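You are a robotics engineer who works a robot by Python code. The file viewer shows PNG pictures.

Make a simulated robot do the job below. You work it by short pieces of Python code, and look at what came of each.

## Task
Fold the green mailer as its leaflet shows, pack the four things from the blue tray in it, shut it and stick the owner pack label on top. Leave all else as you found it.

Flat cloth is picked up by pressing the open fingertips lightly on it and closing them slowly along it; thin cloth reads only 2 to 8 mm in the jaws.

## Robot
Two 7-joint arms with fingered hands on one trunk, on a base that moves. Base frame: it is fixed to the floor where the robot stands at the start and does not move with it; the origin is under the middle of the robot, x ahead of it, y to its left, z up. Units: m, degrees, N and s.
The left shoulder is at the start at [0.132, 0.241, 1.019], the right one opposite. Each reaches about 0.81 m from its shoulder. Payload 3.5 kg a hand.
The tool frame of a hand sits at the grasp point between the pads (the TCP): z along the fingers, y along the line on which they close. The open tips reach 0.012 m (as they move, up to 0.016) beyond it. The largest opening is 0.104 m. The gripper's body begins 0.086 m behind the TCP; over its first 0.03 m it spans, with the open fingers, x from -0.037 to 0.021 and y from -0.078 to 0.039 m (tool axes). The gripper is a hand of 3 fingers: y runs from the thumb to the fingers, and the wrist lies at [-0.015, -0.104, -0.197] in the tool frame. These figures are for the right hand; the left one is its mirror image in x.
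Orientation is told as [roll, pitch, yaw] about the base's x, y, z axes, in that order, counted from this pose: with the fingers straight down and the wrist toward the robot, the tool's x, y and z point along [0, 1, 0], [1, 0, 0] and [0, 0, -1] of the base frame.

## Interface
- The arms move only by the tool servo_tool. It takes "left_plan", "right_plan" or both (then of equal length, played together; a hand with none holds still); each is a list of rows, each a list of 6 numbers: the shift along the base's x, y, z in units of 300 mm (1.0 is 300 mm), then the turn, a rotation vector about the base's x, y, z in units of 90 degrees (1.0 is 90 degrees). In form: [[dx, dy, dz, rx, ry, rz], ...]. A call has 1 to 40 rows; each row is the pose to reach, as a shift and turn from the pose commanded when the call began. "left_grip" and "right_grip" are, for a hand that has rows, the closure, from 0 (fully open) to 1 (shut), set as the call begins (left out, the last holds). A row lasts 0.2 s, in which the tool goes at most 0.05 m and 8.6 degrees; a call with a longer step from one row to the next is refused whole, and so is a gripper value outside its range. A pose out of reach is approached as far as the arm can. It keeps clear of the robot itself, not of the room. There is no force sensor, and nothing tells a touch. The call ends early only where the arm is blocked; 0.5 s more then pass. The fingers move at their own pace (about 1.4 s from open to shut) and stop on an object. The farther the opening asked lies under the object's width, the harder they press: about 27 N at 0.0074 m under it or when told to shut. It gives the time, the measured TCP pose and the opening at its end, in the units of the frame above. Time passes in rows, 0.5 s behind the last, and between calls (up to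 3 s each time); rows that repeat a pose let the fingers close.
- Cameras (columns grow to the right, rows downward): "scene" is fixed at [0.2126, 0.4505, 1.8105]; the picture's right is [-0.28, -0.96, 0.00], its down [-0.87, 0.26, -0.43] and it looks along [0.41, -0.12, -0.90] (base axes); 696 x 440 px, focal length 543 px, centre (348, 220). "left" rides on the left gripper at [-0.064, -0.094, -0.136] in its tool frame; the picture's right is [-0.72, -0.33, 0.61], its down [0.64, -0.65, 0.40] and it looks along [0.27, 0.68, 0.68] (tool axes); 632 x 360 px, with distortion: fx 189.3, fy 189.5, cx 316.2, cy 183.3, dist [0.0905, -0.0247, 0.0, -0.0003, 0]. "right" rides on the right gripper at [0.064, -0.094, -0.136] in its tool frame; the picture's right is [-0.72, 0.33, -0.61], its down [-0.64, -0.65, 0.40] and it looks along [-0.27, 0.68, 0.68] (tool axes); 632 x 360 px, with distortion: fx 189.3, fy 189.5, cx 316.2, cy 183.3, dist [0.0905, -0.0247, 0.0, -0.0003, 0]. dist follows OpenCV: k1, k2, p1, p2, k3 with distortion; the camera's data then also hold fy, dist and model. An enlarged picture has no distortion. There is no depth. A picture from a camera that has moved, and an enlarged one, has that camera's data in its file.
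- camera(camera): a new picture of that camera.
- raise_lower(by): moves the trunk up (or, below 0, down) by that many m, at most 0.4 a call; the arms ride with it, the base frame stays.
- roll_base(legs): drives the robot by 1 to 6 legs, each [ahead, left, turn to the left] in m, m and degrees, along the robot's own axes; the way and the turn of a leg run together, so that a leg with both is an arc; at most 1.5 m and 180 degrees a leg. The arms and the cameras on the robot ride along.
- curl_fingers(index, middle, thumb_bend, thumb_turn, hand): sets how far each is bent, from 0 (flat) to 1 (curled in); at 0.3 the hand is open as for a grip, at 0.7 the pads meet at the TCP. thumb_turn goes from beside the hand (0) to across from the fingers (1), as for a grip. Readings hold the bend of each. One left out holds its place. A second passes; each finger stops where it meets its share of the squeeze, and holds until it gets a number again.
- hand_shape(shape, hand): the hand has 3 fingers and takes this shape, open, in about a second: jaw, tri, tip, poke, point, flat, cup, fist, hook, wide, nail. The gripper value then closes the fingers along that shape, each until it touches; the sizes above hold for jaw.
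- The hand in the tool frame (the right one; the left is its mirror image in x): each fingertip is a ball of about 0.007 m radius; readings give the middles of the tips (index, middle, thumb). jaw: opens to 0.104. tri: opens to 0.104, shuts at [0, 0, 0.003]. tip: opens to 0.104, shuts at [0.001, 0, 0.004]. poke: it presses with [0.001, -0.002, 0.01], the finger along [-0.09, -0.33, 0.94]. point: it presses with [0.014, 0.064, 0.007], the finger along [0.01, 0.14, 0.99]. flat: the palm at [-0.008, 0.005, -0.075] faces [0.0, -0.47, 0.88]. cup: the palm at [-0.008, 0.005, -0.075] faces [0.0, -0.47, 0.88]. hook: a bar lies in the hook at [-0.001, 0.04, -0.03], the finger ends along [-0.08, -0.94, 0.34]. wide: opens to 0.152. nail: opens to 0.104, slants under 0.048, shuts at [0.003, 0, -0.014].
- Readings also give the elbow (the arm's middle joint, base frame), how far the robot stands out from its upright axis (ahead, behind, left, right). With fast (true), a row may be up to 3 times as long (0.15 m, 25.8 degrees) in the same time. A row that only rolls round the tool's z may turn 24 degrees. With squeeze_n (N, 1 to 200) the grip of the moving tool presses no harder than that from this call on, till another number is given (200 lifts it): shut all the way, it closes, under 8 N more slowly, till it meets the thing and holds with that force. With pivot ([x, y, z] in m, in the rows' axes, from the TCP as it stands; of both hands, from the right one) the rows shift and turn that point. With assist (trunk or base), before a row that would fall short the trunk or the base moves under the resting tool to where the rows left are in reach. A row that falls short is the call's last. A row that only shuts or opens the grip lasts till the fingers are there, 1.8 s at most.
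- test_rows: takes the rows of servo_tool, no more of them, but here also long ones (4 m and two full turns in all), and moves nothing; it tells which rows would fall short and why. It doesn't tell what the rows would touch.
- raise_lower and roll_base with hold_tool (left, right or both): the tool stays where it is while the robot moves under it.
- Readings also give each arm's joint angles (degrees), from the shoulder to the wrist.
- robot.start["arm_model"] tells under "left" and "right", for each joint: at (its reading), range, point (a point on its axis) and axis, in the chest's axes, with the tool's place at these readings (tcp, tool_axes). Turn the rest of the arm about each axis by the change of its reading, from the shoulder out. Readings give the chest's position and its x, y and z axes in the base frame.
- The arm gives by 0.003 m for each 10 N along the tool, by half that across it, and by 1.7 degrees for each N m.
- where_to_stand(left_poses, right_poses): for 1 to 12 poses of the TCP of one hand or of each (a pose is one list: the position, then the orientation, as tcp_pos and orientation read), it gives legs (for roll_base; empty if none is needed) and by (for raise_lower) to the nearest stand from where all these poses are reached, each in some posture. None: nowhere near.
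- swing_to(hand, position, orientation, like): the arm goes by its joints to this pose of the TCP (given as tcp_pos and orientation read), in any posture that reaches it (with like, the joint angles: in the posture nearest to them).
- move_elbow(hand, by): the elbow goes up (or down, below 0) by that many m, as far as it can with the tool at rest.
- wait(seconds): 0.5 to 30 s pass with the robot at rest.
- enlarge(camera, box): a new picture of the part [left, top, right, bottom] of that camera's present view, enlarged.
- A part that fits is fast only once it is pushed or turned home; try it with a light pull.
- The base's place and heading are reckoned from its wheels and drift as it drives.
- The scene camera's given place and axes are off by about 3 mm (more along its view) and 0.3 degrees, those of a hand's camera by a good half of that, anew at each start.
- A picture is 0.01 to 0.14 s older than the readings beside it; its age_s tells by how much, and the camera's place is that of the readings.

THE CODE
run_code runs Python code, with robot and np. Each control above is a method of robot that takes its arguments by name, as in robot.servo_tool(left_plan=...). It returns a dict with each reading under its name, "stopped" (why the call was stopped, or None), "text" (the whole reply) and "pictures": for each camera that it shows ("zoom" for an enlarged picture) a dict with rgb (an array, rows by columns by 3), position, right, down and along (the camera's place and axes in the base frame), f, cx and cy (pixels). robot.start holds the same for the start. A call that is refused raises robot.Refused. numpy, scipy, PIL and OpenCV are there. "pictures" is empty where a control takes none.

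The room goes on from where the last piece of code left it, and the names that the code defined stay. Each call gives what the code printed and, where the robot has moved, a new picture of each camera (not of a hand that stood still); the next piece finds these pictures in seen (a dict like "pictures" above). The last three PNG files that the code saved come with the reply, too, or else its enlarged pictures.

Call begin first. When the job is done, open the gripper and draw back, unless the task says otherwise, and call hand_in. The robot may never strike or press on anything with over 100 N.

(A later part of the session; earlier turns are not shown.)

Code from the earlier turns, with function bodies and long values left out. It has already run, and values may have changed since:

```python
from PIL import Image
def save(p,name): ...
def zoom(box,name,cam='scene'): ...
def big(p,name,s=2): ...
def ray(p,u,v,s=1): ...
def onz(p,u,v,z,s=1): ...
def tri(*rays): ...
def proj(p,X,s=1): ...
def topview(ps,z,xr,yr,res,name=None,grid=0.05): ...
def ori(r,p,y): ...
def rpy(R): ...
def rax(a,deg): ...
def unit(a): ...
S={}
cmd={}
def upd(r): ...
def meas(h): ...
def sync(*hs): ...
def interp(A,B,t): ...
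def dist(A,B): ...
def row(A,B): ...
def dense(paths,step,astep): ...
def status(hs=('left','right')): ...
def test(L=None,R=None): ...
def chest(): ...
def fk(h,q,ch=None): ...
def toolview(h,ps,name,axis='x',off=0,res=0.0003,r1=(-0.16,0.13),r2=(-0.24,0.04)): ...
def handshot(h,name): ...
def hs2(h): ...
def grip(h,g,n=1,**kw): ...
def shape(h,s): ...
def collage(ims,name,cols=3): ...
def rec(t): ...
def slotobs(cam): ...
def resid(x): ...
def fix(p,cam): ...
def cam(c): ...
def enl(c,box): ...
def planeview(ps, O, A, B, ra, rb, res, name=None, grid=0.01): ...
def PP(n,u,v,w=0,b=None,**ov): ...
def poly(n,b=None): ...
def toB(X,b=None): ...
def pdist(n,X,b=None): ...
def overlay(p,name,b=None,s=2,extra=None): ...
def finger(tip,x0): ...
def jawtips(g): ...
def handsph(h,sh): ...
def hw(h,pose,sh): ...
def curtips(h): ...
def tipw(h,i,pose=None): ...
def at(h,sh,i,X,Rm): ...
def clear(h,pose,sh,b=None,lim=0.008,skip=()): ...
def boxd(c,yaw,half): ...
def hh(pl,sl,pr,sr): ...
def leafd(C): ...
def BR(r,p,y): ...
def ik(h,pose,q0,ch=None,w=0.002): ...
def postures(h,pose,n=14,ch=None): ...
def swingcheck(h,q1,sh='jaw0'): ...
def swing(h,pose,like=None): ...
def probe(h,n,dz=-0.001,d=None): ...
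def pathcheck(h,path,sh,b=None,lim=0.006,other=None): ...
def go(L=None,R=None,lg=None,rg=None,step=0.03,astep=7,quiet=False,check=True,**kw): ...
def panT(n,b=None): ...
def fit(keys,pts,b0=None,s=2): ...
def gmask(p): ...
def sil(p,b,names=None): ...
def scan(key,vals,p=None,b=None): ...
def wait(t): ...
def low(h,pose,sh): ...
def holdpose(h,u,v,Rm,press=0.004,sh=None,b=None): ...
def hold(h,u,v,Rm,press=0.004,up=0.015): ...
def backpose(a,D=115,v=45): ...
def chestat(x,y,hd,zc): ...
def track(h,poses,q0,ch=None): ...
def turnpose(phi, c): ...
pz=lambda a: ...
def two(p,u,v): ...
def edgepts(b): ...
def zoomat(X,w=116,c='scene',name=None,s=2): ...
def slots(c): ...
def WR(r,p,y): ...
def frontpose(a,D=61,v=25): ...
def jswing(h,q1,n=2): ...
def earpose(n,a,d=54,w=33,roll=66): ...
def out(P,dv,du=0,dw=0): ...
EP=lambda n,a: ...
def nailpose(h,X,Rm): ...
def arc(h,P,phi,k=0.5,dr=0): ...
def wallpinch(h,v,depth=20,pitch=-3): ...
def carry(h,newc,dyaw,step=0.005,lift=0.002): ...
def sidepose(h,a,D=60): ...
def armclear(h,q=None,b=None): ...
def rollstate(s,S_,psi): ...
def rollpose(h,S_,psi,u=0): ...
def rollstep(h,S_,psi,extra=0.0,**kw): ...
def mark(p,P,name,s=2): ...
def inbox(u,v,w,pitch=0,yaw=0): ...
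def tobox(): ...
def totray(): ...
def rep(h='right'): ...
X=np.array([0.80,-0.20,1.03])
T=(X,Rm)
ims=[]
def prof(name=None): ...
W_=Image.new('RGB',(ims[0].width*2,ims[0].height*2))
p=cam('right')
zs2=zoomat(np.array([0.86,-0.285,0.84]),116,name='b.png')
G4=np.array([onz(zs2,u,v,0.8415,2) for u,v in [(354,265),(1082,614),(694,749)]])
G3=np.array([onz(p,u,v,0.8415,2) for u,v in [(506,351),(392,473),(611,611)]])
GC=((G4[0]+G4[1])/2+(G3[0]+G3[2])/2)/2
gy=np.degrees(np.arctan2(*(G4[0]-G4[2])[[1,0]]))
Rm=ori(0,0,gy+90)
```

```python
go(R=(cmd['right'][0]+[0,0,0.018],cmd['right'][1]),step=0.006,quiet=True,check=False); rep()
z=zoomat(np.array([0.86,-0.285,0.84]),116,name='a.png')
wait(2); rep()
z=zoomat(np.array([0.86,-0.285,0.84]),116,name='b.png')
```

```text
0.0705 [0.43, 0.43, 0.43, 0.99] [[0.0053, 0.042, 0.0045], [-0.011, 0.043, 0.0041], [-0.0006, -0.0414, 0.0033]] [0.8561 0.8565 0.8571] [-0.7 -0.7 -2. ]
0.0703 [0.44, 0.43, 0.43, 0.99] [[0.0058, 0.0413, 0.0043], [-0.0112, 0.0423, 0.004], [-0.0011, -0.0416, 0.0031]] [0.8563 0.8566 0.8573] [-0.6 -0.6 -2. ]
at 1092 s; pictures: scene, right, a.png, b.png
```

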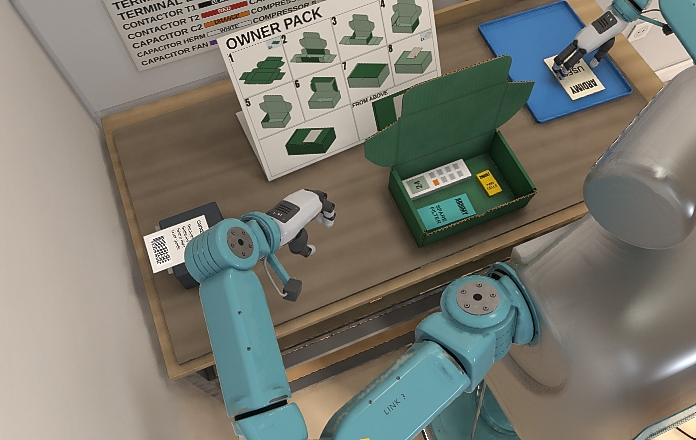

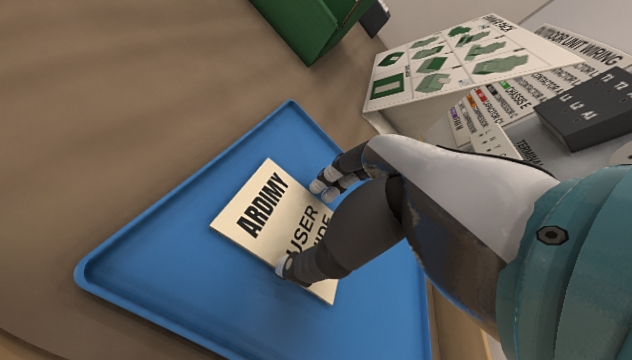

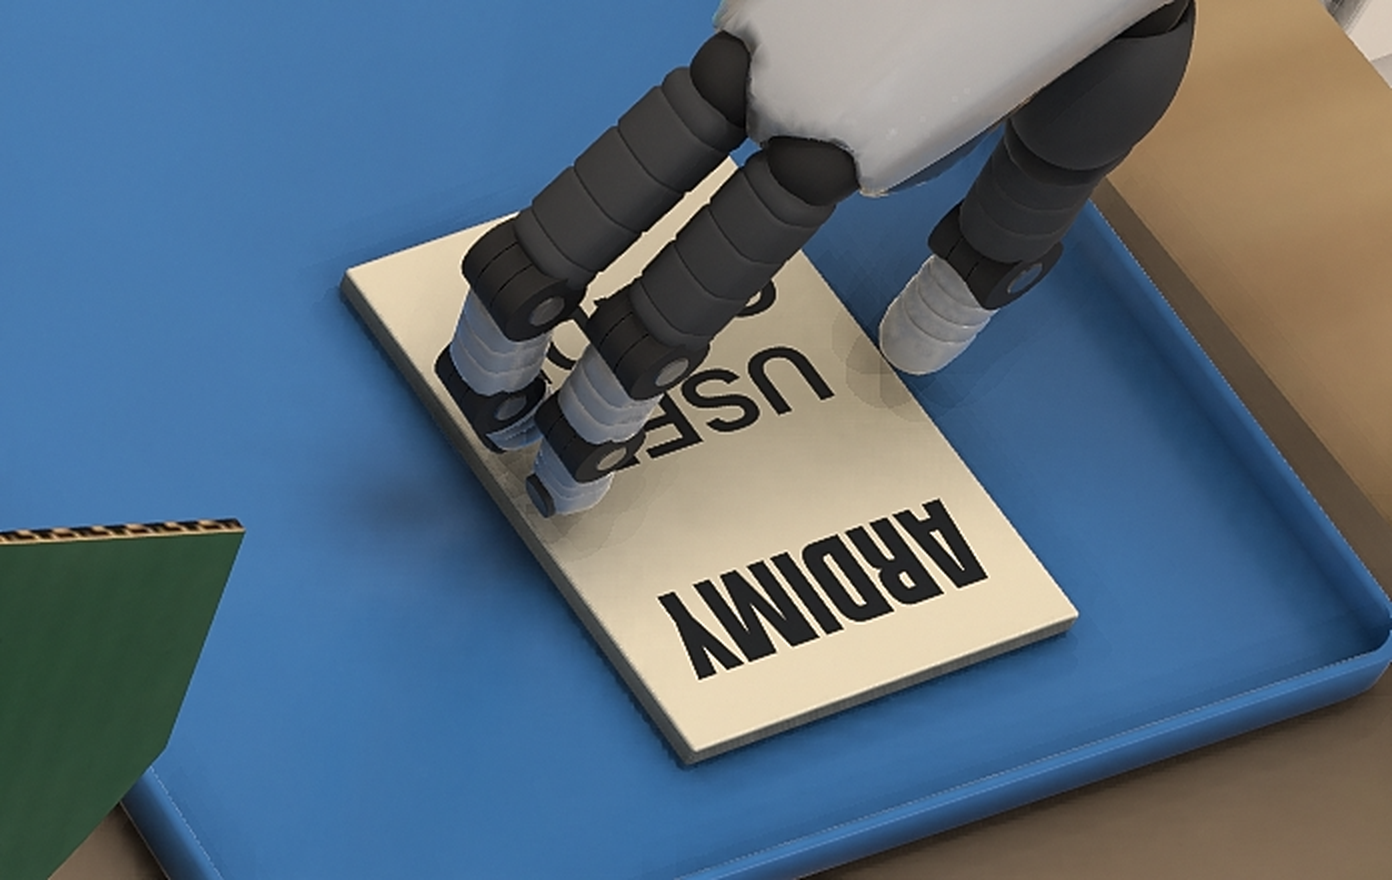

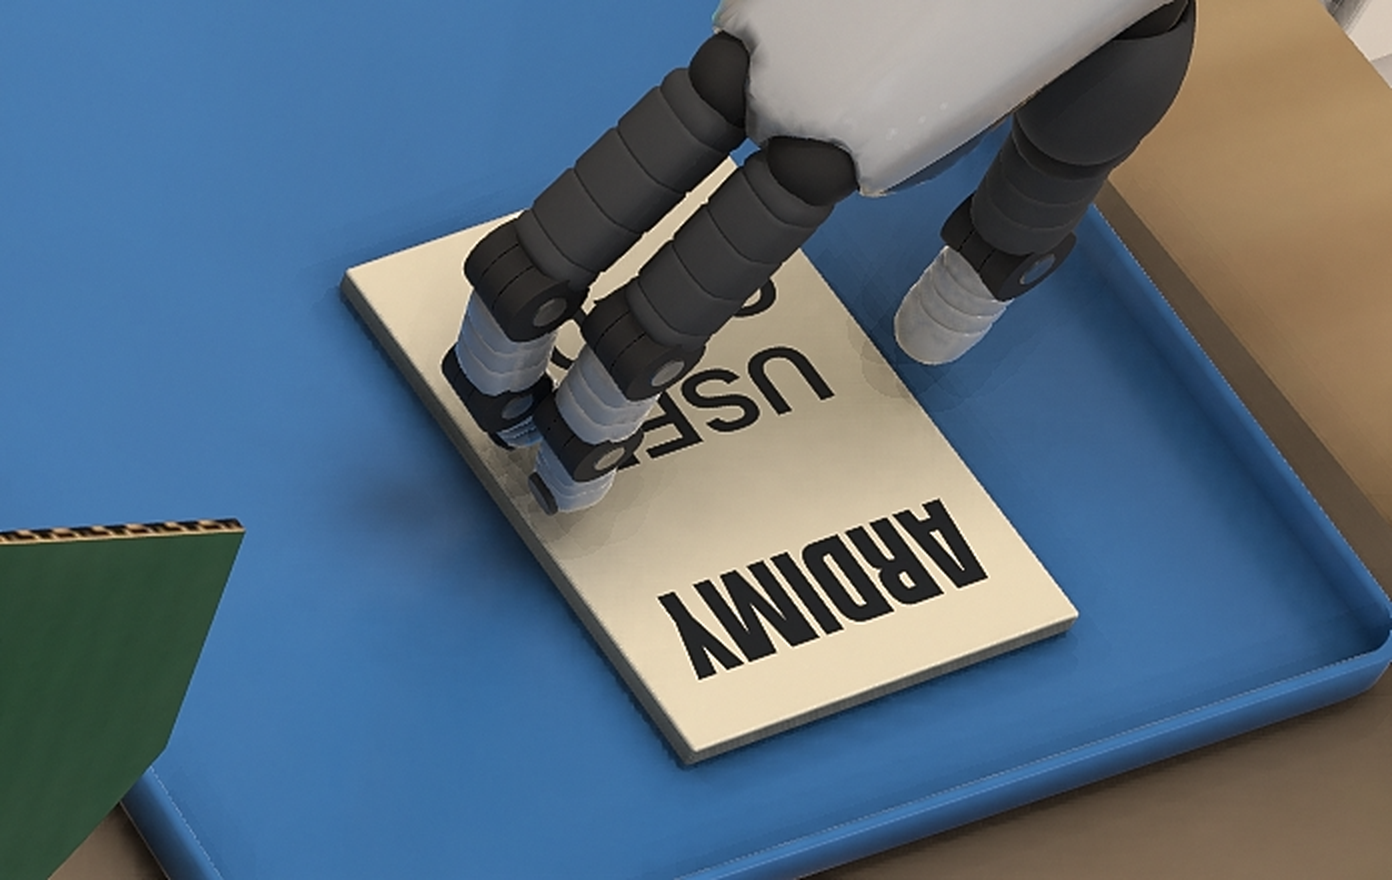

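```python
grip('right',0.48,n=3,squeeze_n=200)
Rm=ori(0,-0.5,gy+90)
go(R=(np.r_[GC[:2]+[0.001,0.001],0.856],Rm),step=0.004,quiet=True)
probe('right',4)
path=[(np.r_[GC[:2]+(np.array([0.885,-0.262])-GC[:2])*min(1,t*2),cmd['right'][0][2]],ori(0,-0.5,gy+90-45*t)) for t in np.linspace(0,1,7)[1:]]
go(R=path,step=0.004,astep=3); rep()
z=zoomat(np.array([0.88,-0.26,0.84]),150,name='a.png')
```

```text
[ 0.8615 -0.286   0.855 ] [-0.5  0.  -1.3] [ 0.  -0.1 -0.2] tipz [0.8502 0.8507 0.8502] [[0.0057, 0.0342, 0.0038], [-0.0111, 0.0339, 0.0033], [-0.0001, -0.0354, 0.0032]]
[ 0.8615 -0.286   0.854 ] [-0.5  0.  -0.5] [ 0.  -0.2 -0.2] tipz [0.85   0.8505 0.85  ] [[0.0057, 0.0342, 0.0038], [-0.0111, 0.0339, 0.0033], [-0.0001, -0.0354, 0.0032]]
[ 0.8615 -0.286   0.853 ] [-0.7  0.3  1.1] [-0.1 -0.2 -0.2] tipz [0.8505 0.8511 0.8507] [[0.0057, 0.0342, 0.0038], [-0.0111, 0.0339, 0.0033], [-0.0001, -0.0354, 0.0032]]
[ 0.8615 -0.286   0.852 ] [-0.7  0.5  2. ] [ 0.  -0.2 -0.2] tipz [0.8505 0.851  0.8505] [[0.0057, 0.0342, 0.0038], [-0.0111, 0.0339, 0.0033], [-0.0001, -0.0354, 0.0032]]
right tcp [ 0.8847 -0.262   0.8531] rpy [-0.4, -0.4, 49.8] err [-0.3  0.   1.1] 0.5 w 0.0532 q [62.6, 53.1, -37.8, 92.9, 78.2, -71.5, -19.0] elb [0.583, -0.4699, 0.98]
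0.0532 [0.5, 0.49, 0.5, 1.0] [[0.0057, 0.0342, 0.0038], [-0.0111, 0.0339, 0.0033], [-0.0003, -0.0332, 0.0036]] [0.8495 0.8501 0.8493] [-0.3  0.   1.1]
at 1100 s; pictures: scene, right, a.png
```

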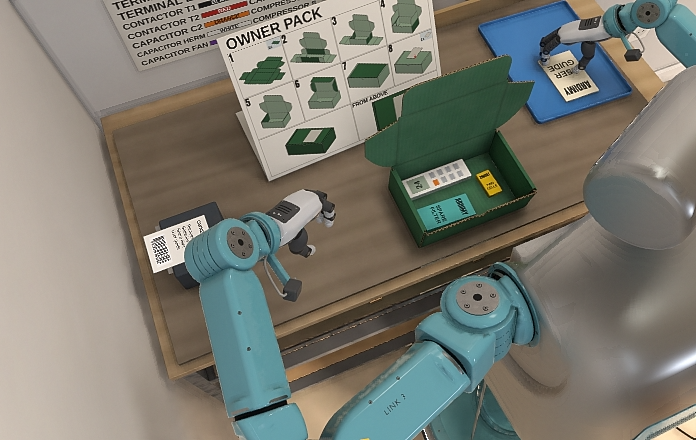

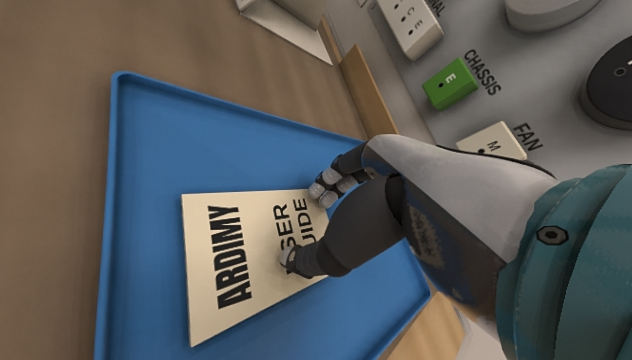

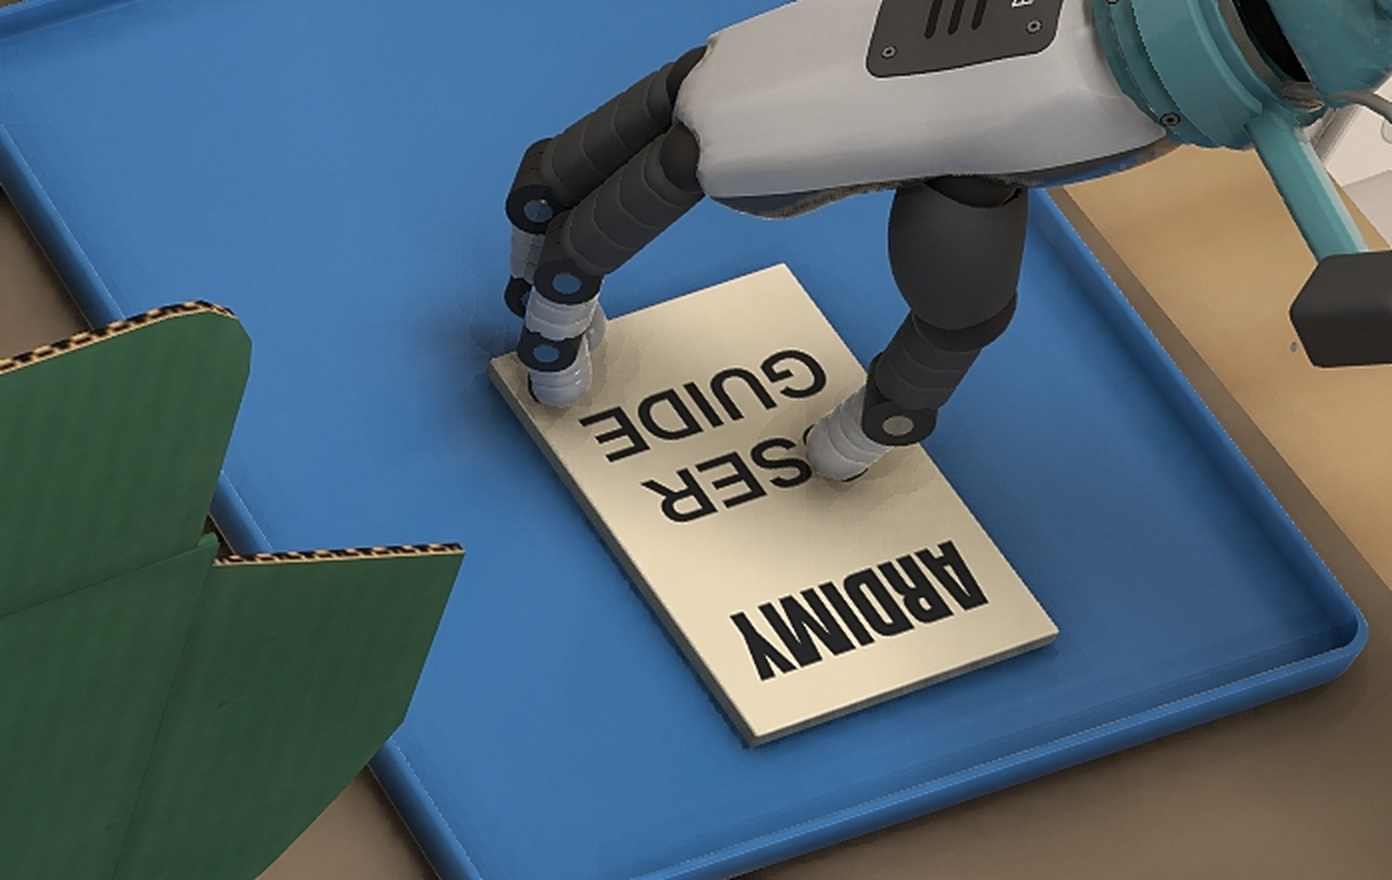

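```python
G4=np.array([onz(z,u,v,0.8415,2) for u,v in [(492,360),(1058,631),(756,737),(784,264)]]); print(G4,G4.mean(0))
GC=G4.mean(0)+[0,-0.001,0]; gy=np.degrees(np.arctan2(*(G4[0]-G4[2])[[1,0]])); print(GC,gy)
go(R=(cmd['right'][0]+[0,0,0.02],cmd['right'][1]),step=0.01,quiet=True)
Rm=ori(0,-0.5,gy+90)
go(R=(np.r_[GC[:2],0.87],Rm),rg=0.05,quiet=True)
go(R=(np.r_[GC[:2],0.8495],Rm),step=0.006,quiet=True); rep()
grip('right',0.15,n=3); rep()
path=[(np.r_[GC[:2]+(np.array([0.885,-0.262])-GC[:2])*min(1,t*2),0.8495],ori(0,-0.5,gy+90-50*t)) for t in np.linspace(0,1,7)[1:]]
go(R=path,step=0.005,astep=3); rep()
z=zoomat(np.array([0.88,-0.26,0.84]),150,name='a.png')
```

```text
[[ 0.9191 -0.2225  0.8415]
 [ 0.8025 -0.3175  0.8415]
 [ 0.7947 -0.2329  0.8415]
 [ 0.9265 -0.3065  0.8415]] [ 0.8607 -0.2698  0.8415]
[ 0.8607 -0.2708  0.8415] 4.812877478758627
0.0948 [0.32, 0.32, 0.34, 0.98] [[0.0051, 0.0555, 0.0032], [-0.0112, 0.0566, 0.0035], [0.0002, -0.0567, 0.0018]] [0.8448 0.8445 0.8448] [-1.2  1.3 -2.2]
0.0877 [0.36, 0.36, 0.37, 0.98] [[0.0056, 0.051, 0.0051], [-0.0104, 0.052, 0.0042], [0.0005, -0.0513, 0.0026]] [0.8427 0.8437 0.844 ] [-1.2  1.1 -2.3]
right tcp [ 0.8845 -0.2613  0.8478] rpy [-0.1, -0.8, 45.1] err [-0.5  0.7 -1.7] 0.4 w 0.0876 q [60.8, 53.8, -37.3, 95.3, 74.9, -69.9, -12.8] elb [0.5793, -0.4678, 0.9761]
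0.0876 [0.36, 0.36, 0.37, 0.98] [[0.0058, 0.0522, 0.0038], [-0.0106, 0.0516, 0.0042], [0.0009, -0.0528, 0.0031]] [0.8447 0.8443 0.844 ] [-0.5  0.7 -1.7]
at 1110 s; pictures: scene, right, a.png
```

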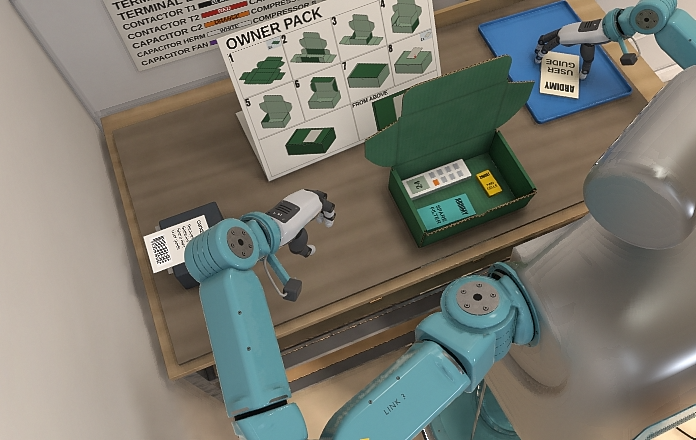

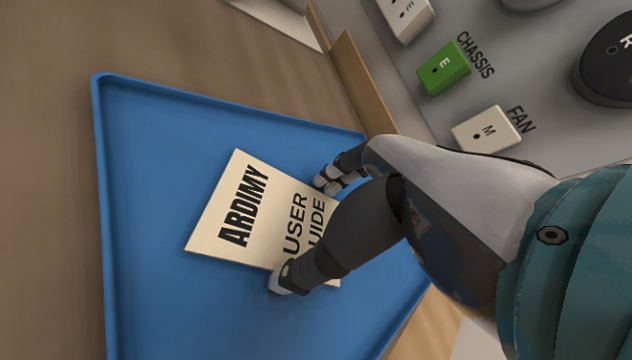

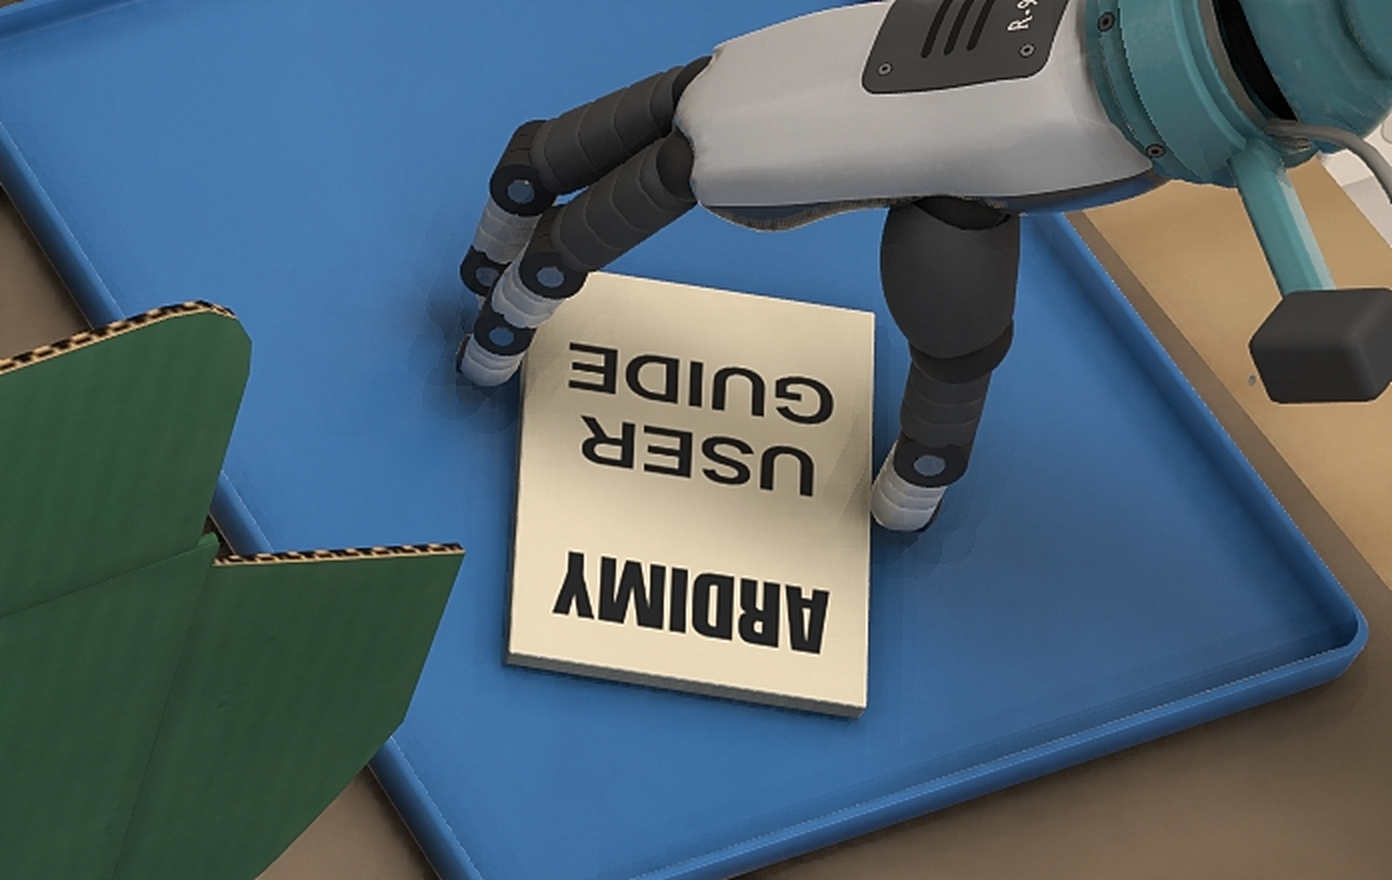

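```python
G4=np.array([onz(z,u,v,0.8415,2) for u,v in [(510,653),(865,706),(875,314)]]); g1=np.degrees(np.arctan2(*(G4[2]-G4[1])[[1,0]])); print(G4,(G4[0]+G4[2])/2,g1)
y0=gy+90-50; y1=y0-(g1-(-85.5)); print(y0,y1)
path=[(np.r_[np.array([0.885,-0.262])+np.array([0.01,0.01])*t,0.8495],ori(0,-0.5,y0+(y1-y0)*t)) for t in np.linspace(0,1,7)[1:]]
go(R=path,step=0.005,astep=3); rep()
grip('right',0.0,n=3)
go(R=(cmd['right'][0]+[0,0,0.06],cmd['right'][1]),step=0.015,quiet=True)
z=zoomat(np.array([0.88,-0.24,0.84]),150,name='a.png'); p=cam('right'); big(p,'b.png',2)
```

```text
[[ 0.8345 -0.1873  0.8415]
 [ 0.7955 -0.2622  0.8415]
 [ 0.9051 -0.3209  0.8415]] [ 0.8698 -0.2541  0.8415] -28.176477235859327
44.81287747875862 -12.510645285382054
right tcp [ 0.8943 -0.2535  0.8478] rpy [-0.1, -0.5, -12.3] err [-0.7 -1.5 -1.7] 0.2 w 0.0848 q [62.2, 44.6, -42.3, 107.1, 32.7, -92.5, 56.6] elb [0.6066, -0.4364, 0.9548]
0.0848 [0.39, 0.36, 0.38, 0.98] [[0.0055, 0.0477, 0.0034], [-0.0106, 0.0516, 0.0042], [-0.0003, -0.0516, 0.0032]] [0.8448 0.8441 0.8442] [-0.7 -1.5 -1.7]
at 1120 s; pictures: scene, right, a.png, b.png
```

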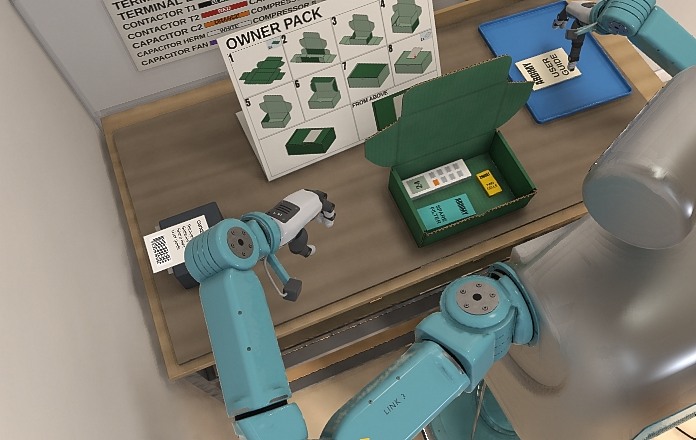

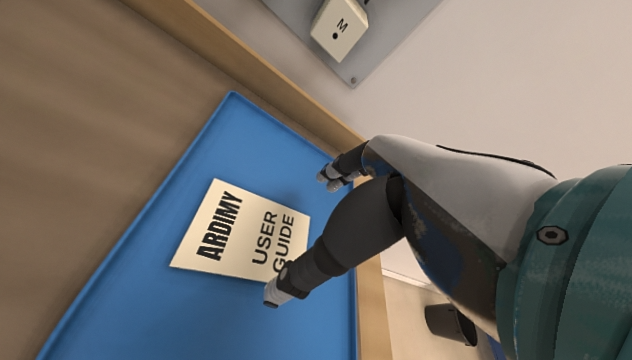

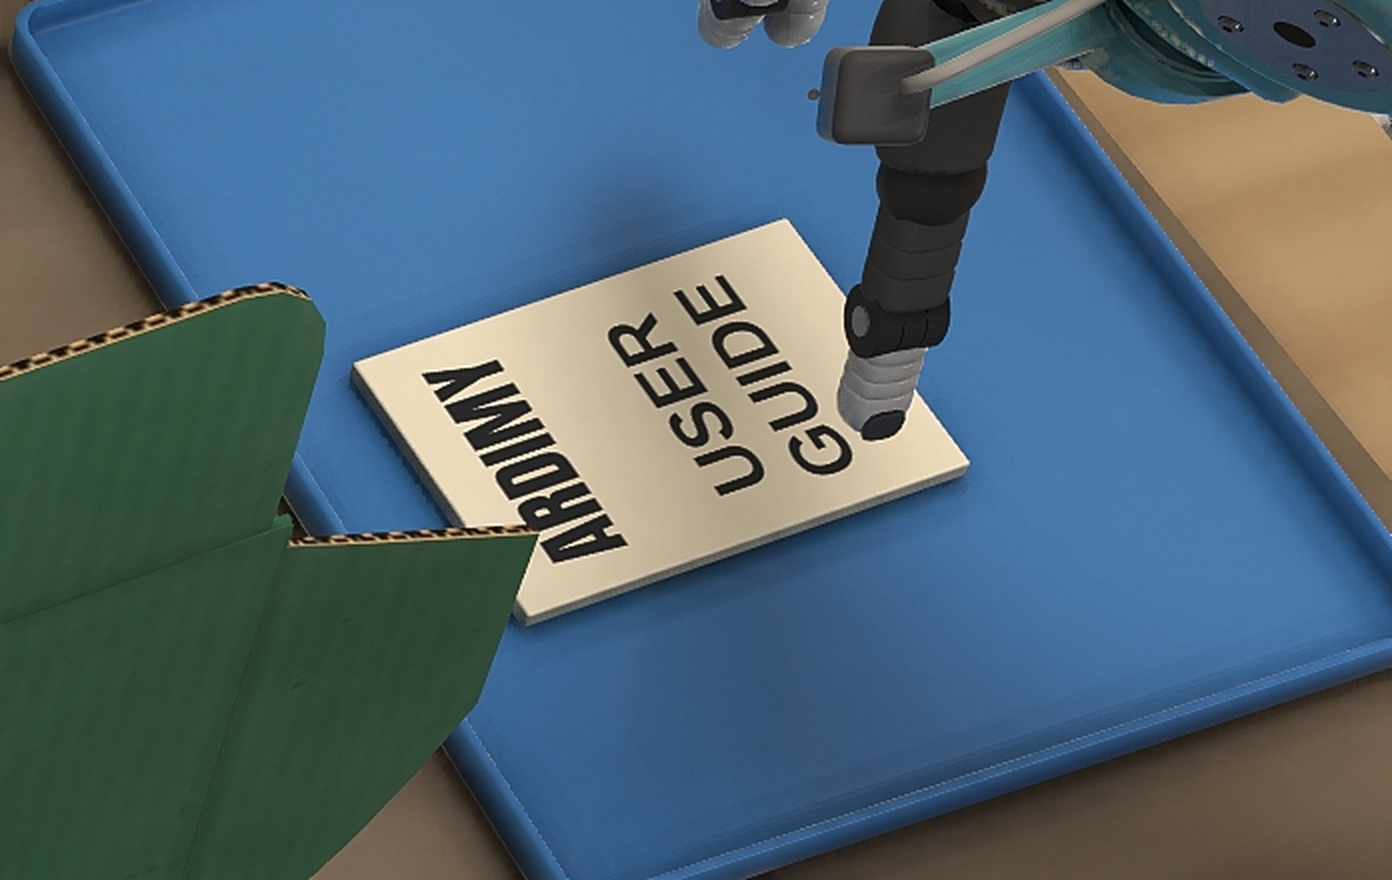

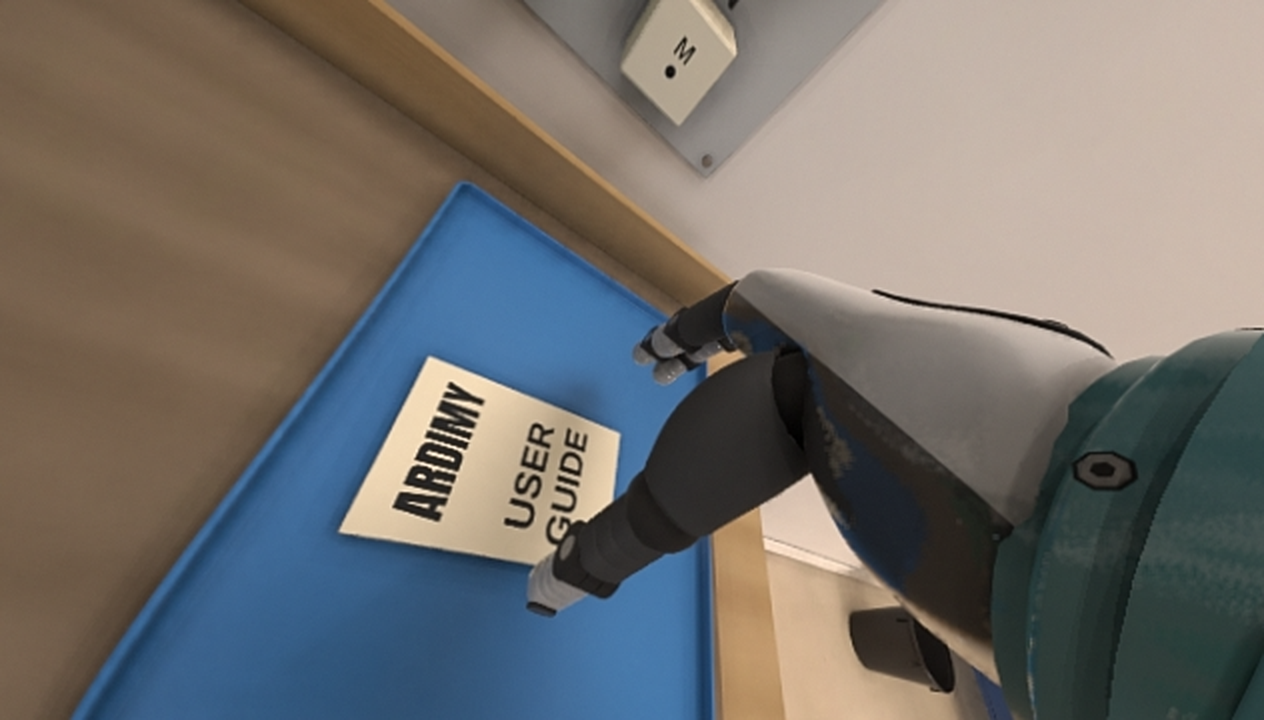

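```python
G4=np.array([onz(z,u,v,0.8415,2) for u,v in [(355,364),(785,219),(970,464),(528,615)]]); print(G4,G4.mean(0))
G3=np.array([onz(p,u,v,0.8415,2) for u,v in [(429,356),(620,433),(339,532)]]); print(G3,(G3[1]+G3[2])/2)
gy=np.degrees(np.arctan2(*(G4[1]-G4[0])[[1,0]])); print(gy)
for zz in (0.8362,0.848): print([onz(p,u,v,zz,2) for u,v in [(90,712),(230,520),(330,385),(455,205)]], [onz(z,u,v,zz,2) for u,v in [(30,45),(200,300),(565,878)]])
E=(G4[1]+G4[2])/2+[0,0.02,0]
Y=-86.5
for ch in [None]:
    poses=[at('right',jawtips(0.1),0,E+[0,-0.007,0.003],ori(0,P,Y)) for P in (10,25,40,55,70)]
    for o in track('right',poses,S['right_joint angles']): print(o)
    postures('right',poses[0]); print(); postures('right',poses[-1])
print(S['right_joint angles'])
```

```text
[[ 0.9275 -0.169   0.8415]
 [ 0.9397 -0.2927  0.8415]
 [ 0.8551 -0.301   0.8415]
 [ 0.8437 -0.1768  0.8415]] [ 0.8915 -0.2349  0.8415]
[[ 0.9246 -0.1694  0.8415]
 [ 0.9365 -0.2933  0.8415]
 [ 0.84   -0.1779  0.8415]] [ 0.8882 -0.2356  0.8415]
-84.38458656696088
[array([ 0.7843, -0.1482,  0.8362]), array([ 0.8361, -0.1467,  0.8362]), array([ 0.8933, -0.1434,  0.8362]), array([ 1.0377, -0.1339,  0.8362])] [array([ 1.0531, -0.1355,  0.8362]), array([ 0.9616, -0.1435,  0.8362]), array([ 0.7734, -0.1553,  0.8362])]
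[array([ 0.7859, -0.1495,  0.848 ]), array([ 0.8348, -0.1481,  0.848 ]), array([ 0.8886, -0.145 ,  0.848 ]), array([ 1.0248, -0.1361,  0.848 ])] [array([ 1.043 , -0.1285,  0.848 ]), array([ 0.9526, -0.1363,  0.848 ]), array([ 0.7667, -0.148 ,  0.848 ])]
(array([ 103.,   34.,  -92.,   81.,   71., -108.,  137.]), 0.0, 7)
(array([110.,  41., -99.,  82.,  87., -94., 133.]), 0.0, 21)
(array([108.,  49., -94.,  81.,  95., -88., 124.]), 0.0, 27)
(array([101.,  54., -86.,  76., 105., -85., 113.]), 0.0, 30)
(array([ 92.,  56., -76.,  68., 115., -85., 102.]), 0.0, 30)
   20 [ 117.   31. -115.   81.  -93.   95.  -40.] elbow [ 0.6788 -0.3581  1.1376]
   1 [  66.  -22.   21.   81.  -65. -113.   60.] elbow [ 0.6268 -0.1275  0.9337]
   0 [  66.  -23.   22.   81.  -66. -112.   60.] elbow [ 0.626  -0.1229  0.9365]
   0 [  65.  -20.   18.   81.  118.  115. -119.] elbow [ 0.6283 -0.136   0.9292]
   0 [  94.   33.  -78.   81.   62. -115.  134.] elbow [ 0.6771 -0.3671  1.0481]
   0 [  65.  -20.   18.   81.  -62. -115.   61.] elbow [ 0.6283 -0.136   0.9292]

   33 [ 98.  57. -85.  68. 119. -82. 100.] elbow [ 0.6096 -0.4711  1.0701]
   33 [ 98.  57. -86.  68. -60.  82. -80.] elbow [ 0.6097 -0.4712  1.0707]
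   31 [ 94.  57. -78.  68. -64.  84. -79.] elbow [ 0.6094 -0.4704  1.0597]
   27 [ 87.  55. -67.  68. -70.  88. -77.] elbow [ 0.6095 -0.4674  1.043 ]
   18 [ 75.  50. -42.  68. -84.  97. -75.] elbow [ 0.6126 -0.4523  1.0043]
   18 [ 75.  51. -44.  68. -83.  97. -75.] elbow [ 0.6121 -0.4541  1.0077]
[69.9, 44.4, -40.9, 107.8, 38.0, -99.7, 55.0]
at 1120 s; pictures: none, as the robot has not moved
```

```python
upd(robot.raise_lower(by=0.08)); sync(); status()
Y=-86.3; fw=np.array([-np.cos(np.radians(Y)),-np.sin(np.radians(Y)),0]); print(fw)
E0=np.r_[((G4[1]+G4[2])/2)[:2]+[-0.0015,0],0.8362]
def ballpose(X,P,tips=None,h='right'):
    t=np.array(S[h+'_fingertips'] if tips is None else tips); c=(t[0]+t[1])/2; Rm=ori(0,P,Y); return (np.array(X)-Rm@c,Rm)
def ball(h='right'): return (tipw(h,0)+tipw(h,1))/2
TP=np.array(S['right_fingertips']); print(TP)
T0=ballpose(E0-fw*0.015+[0,0,0.06],8,TP)
path=[(np.array([0.89,-0.24,0.96]),ori(0,8,-45)),T0]
print(test(R=path+[ballpose(E0-fw*0.015+[0,0,0.007],8,TP),ballpose(E0+fw*0.02+[0,0,0.007],8,TP),ballpose(E0+fw*0.02+[0,0,0.03],68,TP)]))
go(R=path)
print(clear('right',T0,'jaw0',lim=0.04))
```

```text
left tcp [0.5603 0.3938 1.1101] rpy [-10.2, -10.1, -43.6] err [0. 0. 0.] 0.0 w 0.0353 q [77.0, 109.8, -52.7, 113.8, 141.8, -72.3, -41.1] elb [0.223, 0.5058, 1.2155]
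right tcp [ 0.8958 -0.2518  0.9862] rpy [0.3, -0.2, -12.5] err [0. 0. 0.] 0.0 w 0.0966 q [60.1, 32.3, -28.0, 99.8, 26.1, -102.4, 42.2] elb [0.6031, -0.3842, 1.0245]
[-0.0645  0.9979  0.    ]
[[ 0.0067  0.0582  0.0033]
 [-0.0112  0.0593  0.004 ]
 [ 0.0003 -0.0591  0.0024]]
every row is in reach
right fingertips at the last pose, as now bent (base frame): [[0.901, -0.277, 0.869], [0.884, -0.278, 0.868], [0.892, -0.234, 0.978]]
right tcp [ 0.8928 -0.2545  0.9094] rpy [-0.5, 7.6, -86.3] err [-2.6 -0.4  1.4] 0.6 w 0.0966 q [79.5, 26.5, -63.5, 67.9, 41.7, -115.9, 119.7] elb [0.6494, -0.3412, 1.0847]
{('tray', 'idxT'): 24, ('tray', 'idx'): 32, ('tray', 'midT'): 23, ('tray', 'mid'): 31}
at 1127 s; pictures: scene, right, left
```

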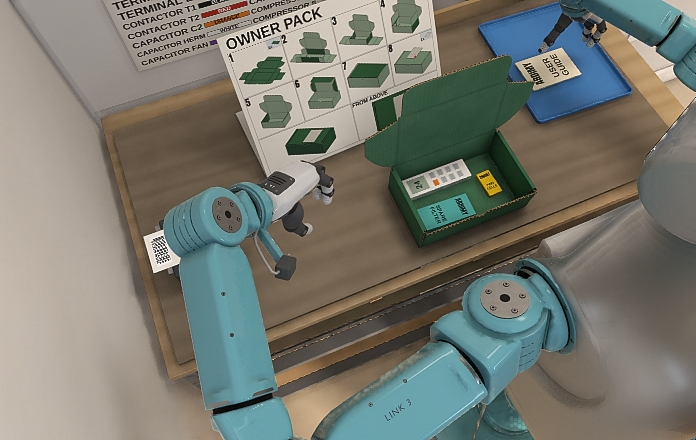

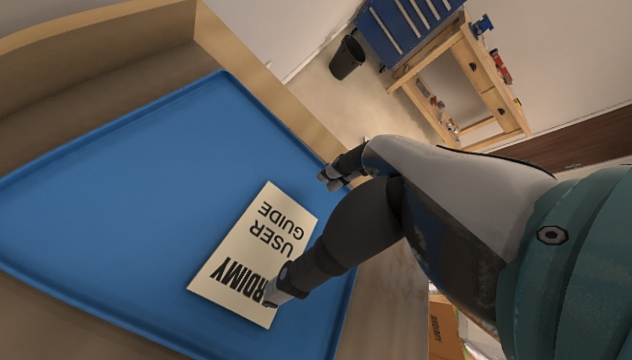

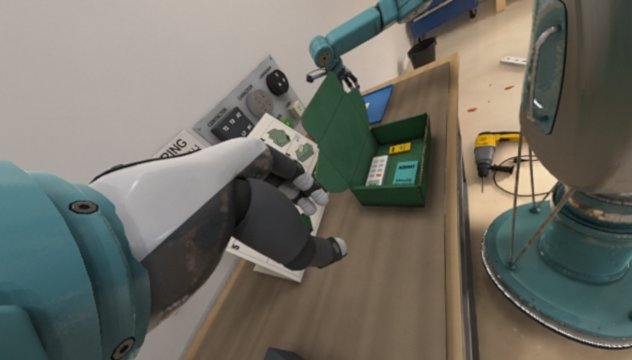

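```python
upd(robot.move_elbow(hand='right',by=0.08)); status(['right'])
go(R=ballpose(E0-fw*0.015+[0,0,0.014],9,TP),step=0.012); print(ball())
go(R=ballpose(E0-fw*0.015+[0,0,0.009],9,TP),step=0.003); print(ball(),tipw('right',0),tipw('right',1),tipw('right',2))
go(R=ballpose(E0+fw*0.014+[0,0,0.009],9,TP),step=0.005); print(ball()); rep()
z=zoomat(np.array([0.89,-0.21,0.84]),130,name='a.png'); p=cam('right'); big(p,'b.png',2)
```

```text
right tcp [ 0.8929 -0.2543  0.9095] rpy [-0.4, 7.5, -86.2] err [-2.5 -0.2  1.5] 0.7 w 0.0966 q [100.1, 28.6, -102.8, 67.8, 73.7, -98.8, 130.8] elb [0.6631, -0.3509, 1.1716]
right tcp [ 0.894  -0.2543  0.8653] rpy [-0.1, 8.6, -86.2] err [-1.4  0.   2.3] 0.4 w 0.0966 q [95.0, 28.0, -102.7, 65.6, 71.3, -94.2, 131.6] elb [0.6558, -0.3458, 1.1456]
[ 0.8956 -0.3119  0.8529]
right tcp [ 0.8937 -0.2537  0.8586] rpy [-0.1, 8.6, -86.2] err [-1.7  0.6  0.6] 0.4 w 0.0966 q [94.5, 28.0, -102.7, 65.4, 71.1, -93.8, 131.7] elb [0.6608, -0.3461, 1.1433]
[ 0.8953 -0.3113  0.8462] [ 0.9042 -0.3102  0.8466] [ 0.8864 -0.3124  0.8458] [ 0.8901 -0.195   0.8651]
right tcp [ 0.8929 -0.2255  0.8603] rpy [-0.1, 8.3, -86.1] err [-0.6 -0.1  2.3] 0.7 w 0.0968 q [93.9, 24.1, -101.8, 63.7, 71.1, -95.3, 133.5] elb [0.6668, -0.3255, 1.1378]
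[ 0.8947 -0.2834  0.8485]
0.0968 [0.31, 0.3, 0.34, 0.97] [[0.0067, 0.0582, 0.0033], [-0.011, 0.0597, 0.0034], [0.0003, -0.0591, 0.0024]] [0.8486 0.8483 0.8665] [-0.6 -0.1  2.3]
at 1137 s; pictures: scene, right, a.png, b.png
```

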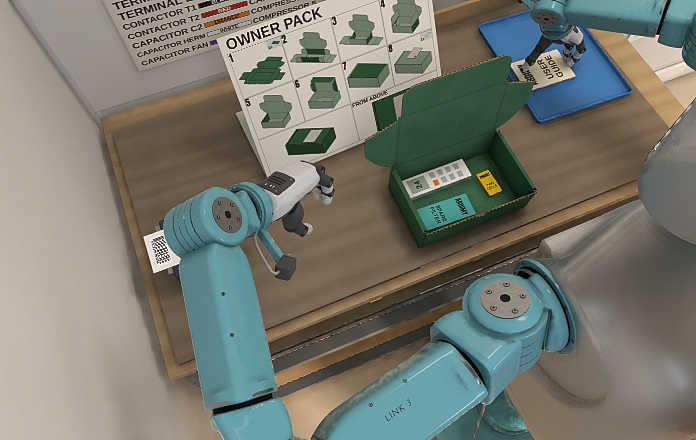

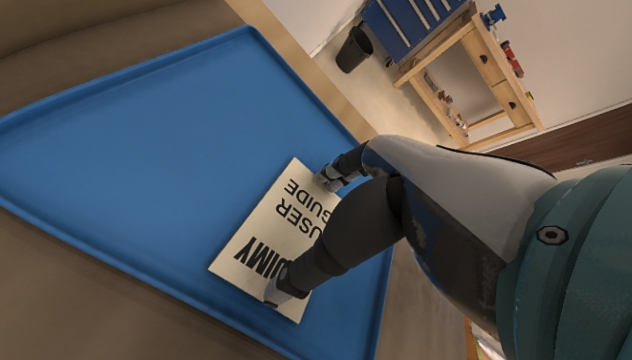

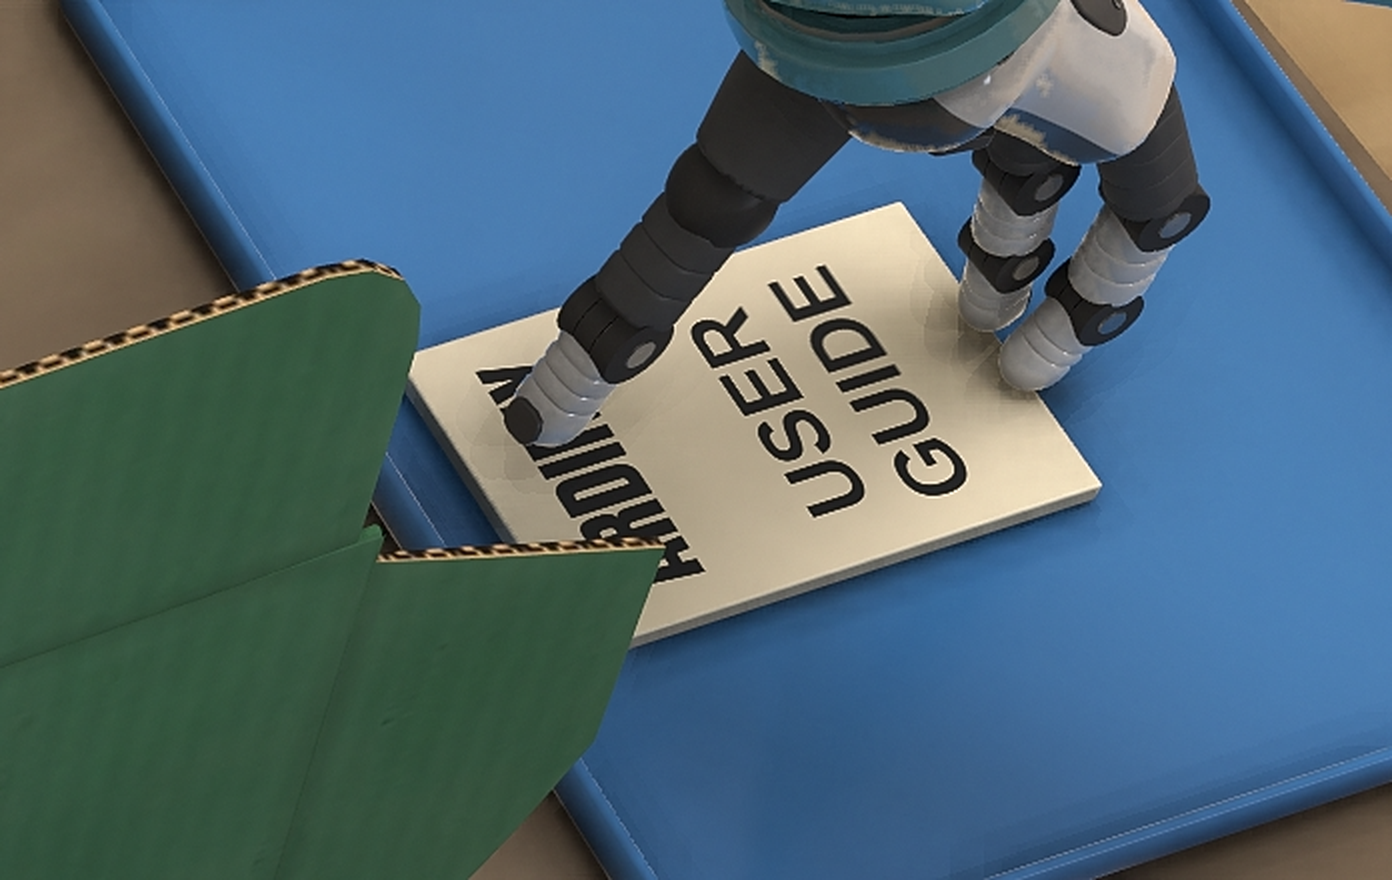

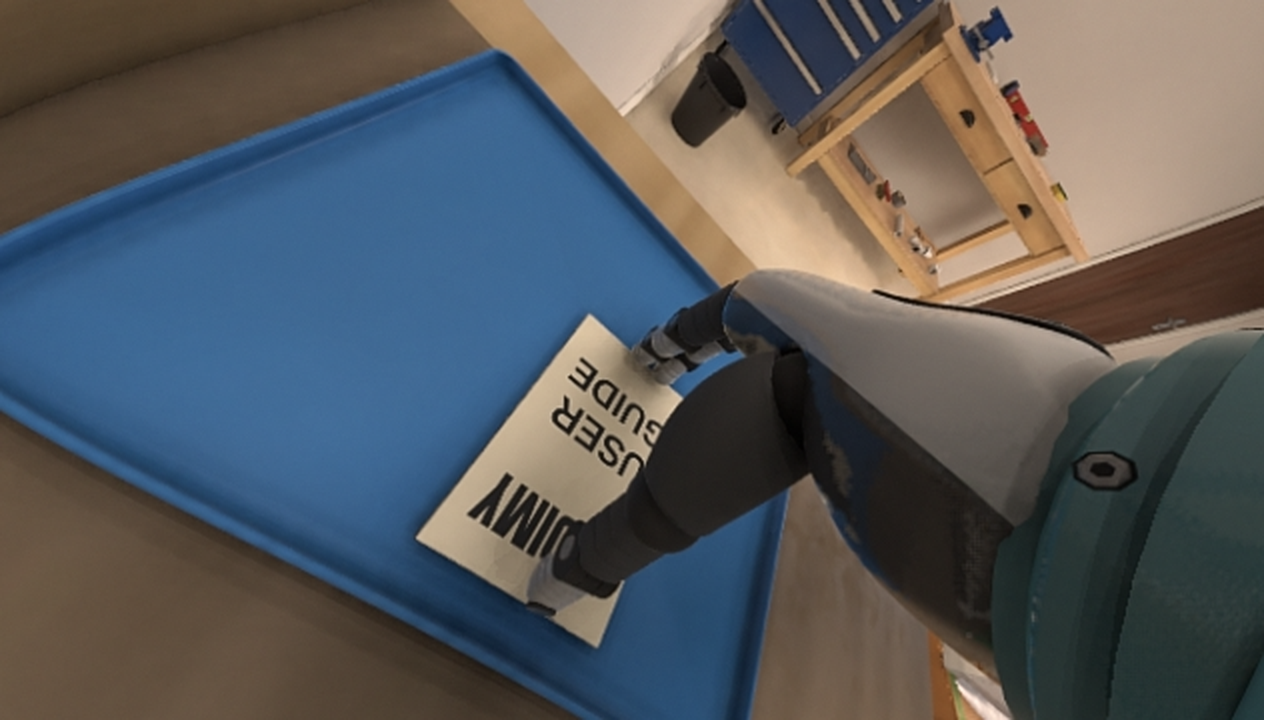

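```python
go(R=[ballpose(E0+fw*0.012+[0,0,0.016],9,TP),ballpose(E0-fw*0.010+[0,0,0.016],9,TP),ballpose(E0-fw*0.010+[0,0,0.008],9,TP)],step=0.008,quiet=True); print(ball())
probe('right',6)
```

```text
[ 0.8954 -0.307   0.8458]
[ 0.8951 -0.2493  0.856 ] [-1.6 -0.5  0.7] [-0.6  0.2  0.2] tipz [0.8449 0.8447 0.863 ] [[0.0067, 0.0582, 0.0033], [-0.011, 0.0597, 0.0034], [0.0003, -0.0591, 0.0024]]
[ 0.8951 -0.2493  0.855 ] [-0.2 -0.3  1.8] [-0.6  0.2  0.2] tipz [0.845  0.8448 0.8631] [[0.0067, 0.0582, 0.0033], [-0.011, 0.0597, 0.0034], [0.0003, -0.0591, 0.0024]]
[ 0.8951 -0.2493  0.854 ] [-2.  -0.5  2.4] [-0.7  0.2  0.2] tipz [0.8447 0.8449 0.8626] [[0.0067, 0.0582, 0.0033], [-0.011, 0.0583, 0.0032], [0.0003, -0.0591, 0.0024]]
[ 0.8951 -0.2493  0.853 ] [-1.9 -0.3  3.9] [-0.7  0.1  0.3] tipz [0.8452 0.8442 0.8631] [[0.0067, 0.0582, 0.0033], [-0.0105, 0.0591, 0.0042], [0.0003, -0.0591, 0.0024]]
[ 0.8951 -0.2493  0.852 ] [-2.2 -0.2  4.7] [-0.7  0.3  0.2] tipz [0.845  0.8441 0.8629] [[0.0067, 0.0582, 0.0033], [-0.0105, 0.0591, 0.0042], [0.0003, -0.0591, 0.0024]]
[ 0.8951 -0.2493  0.851 ] [-2.3 -0.2  5.6] [-0.7  0.4  0.3] tipz [0.8449 0.844  0.8628] [[0.0067, 0.0582, 0.0033], [-0.0105, 0.0591, 0.0042], [0.0003, -0.0591, 0.0024]]
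at 1146 s; pictures: scene, right
```

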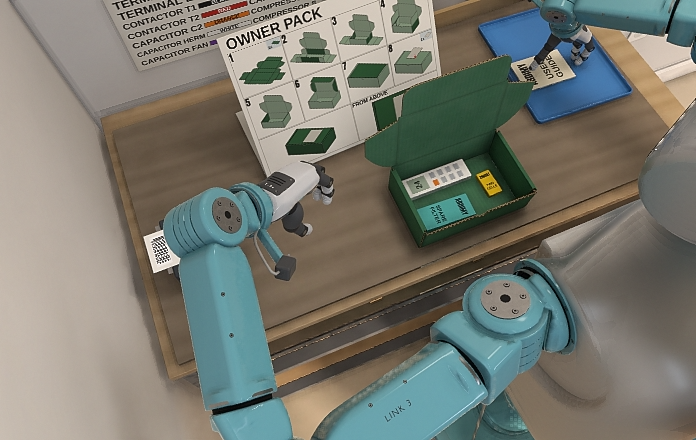

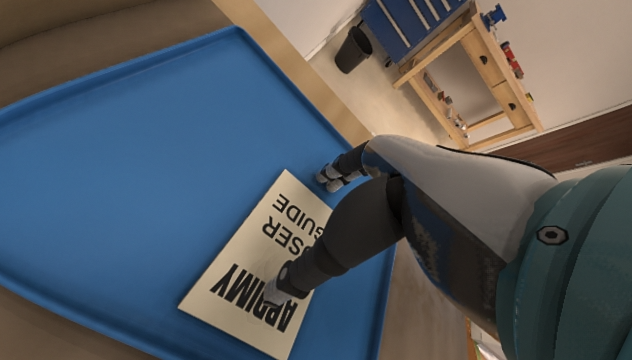

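```python
go(R=(cmd['right'][0]+[0,0,0.0045],cmd['right'][1]),step=0.003,quiet=True); print(ball())
p=cam('right')
q=enl('right',[130,230,330,350]); big(q,'a.png',2)
q2=enl('right',[260,130,400,220]); big(q2,'b.png',2)
planeview([p,q],np.array([0.89,-0.2,0.8415]),np.array([1.,0,0]),np.array([0,1.,0]),(-0.07,0.08),(-0.11,0.1),0.00018,'c.png')
```

```text
[ 0.8944 -0.3072  0.8452]
at 1151 s; pictures: scene, a.png, b.png, c.png
```

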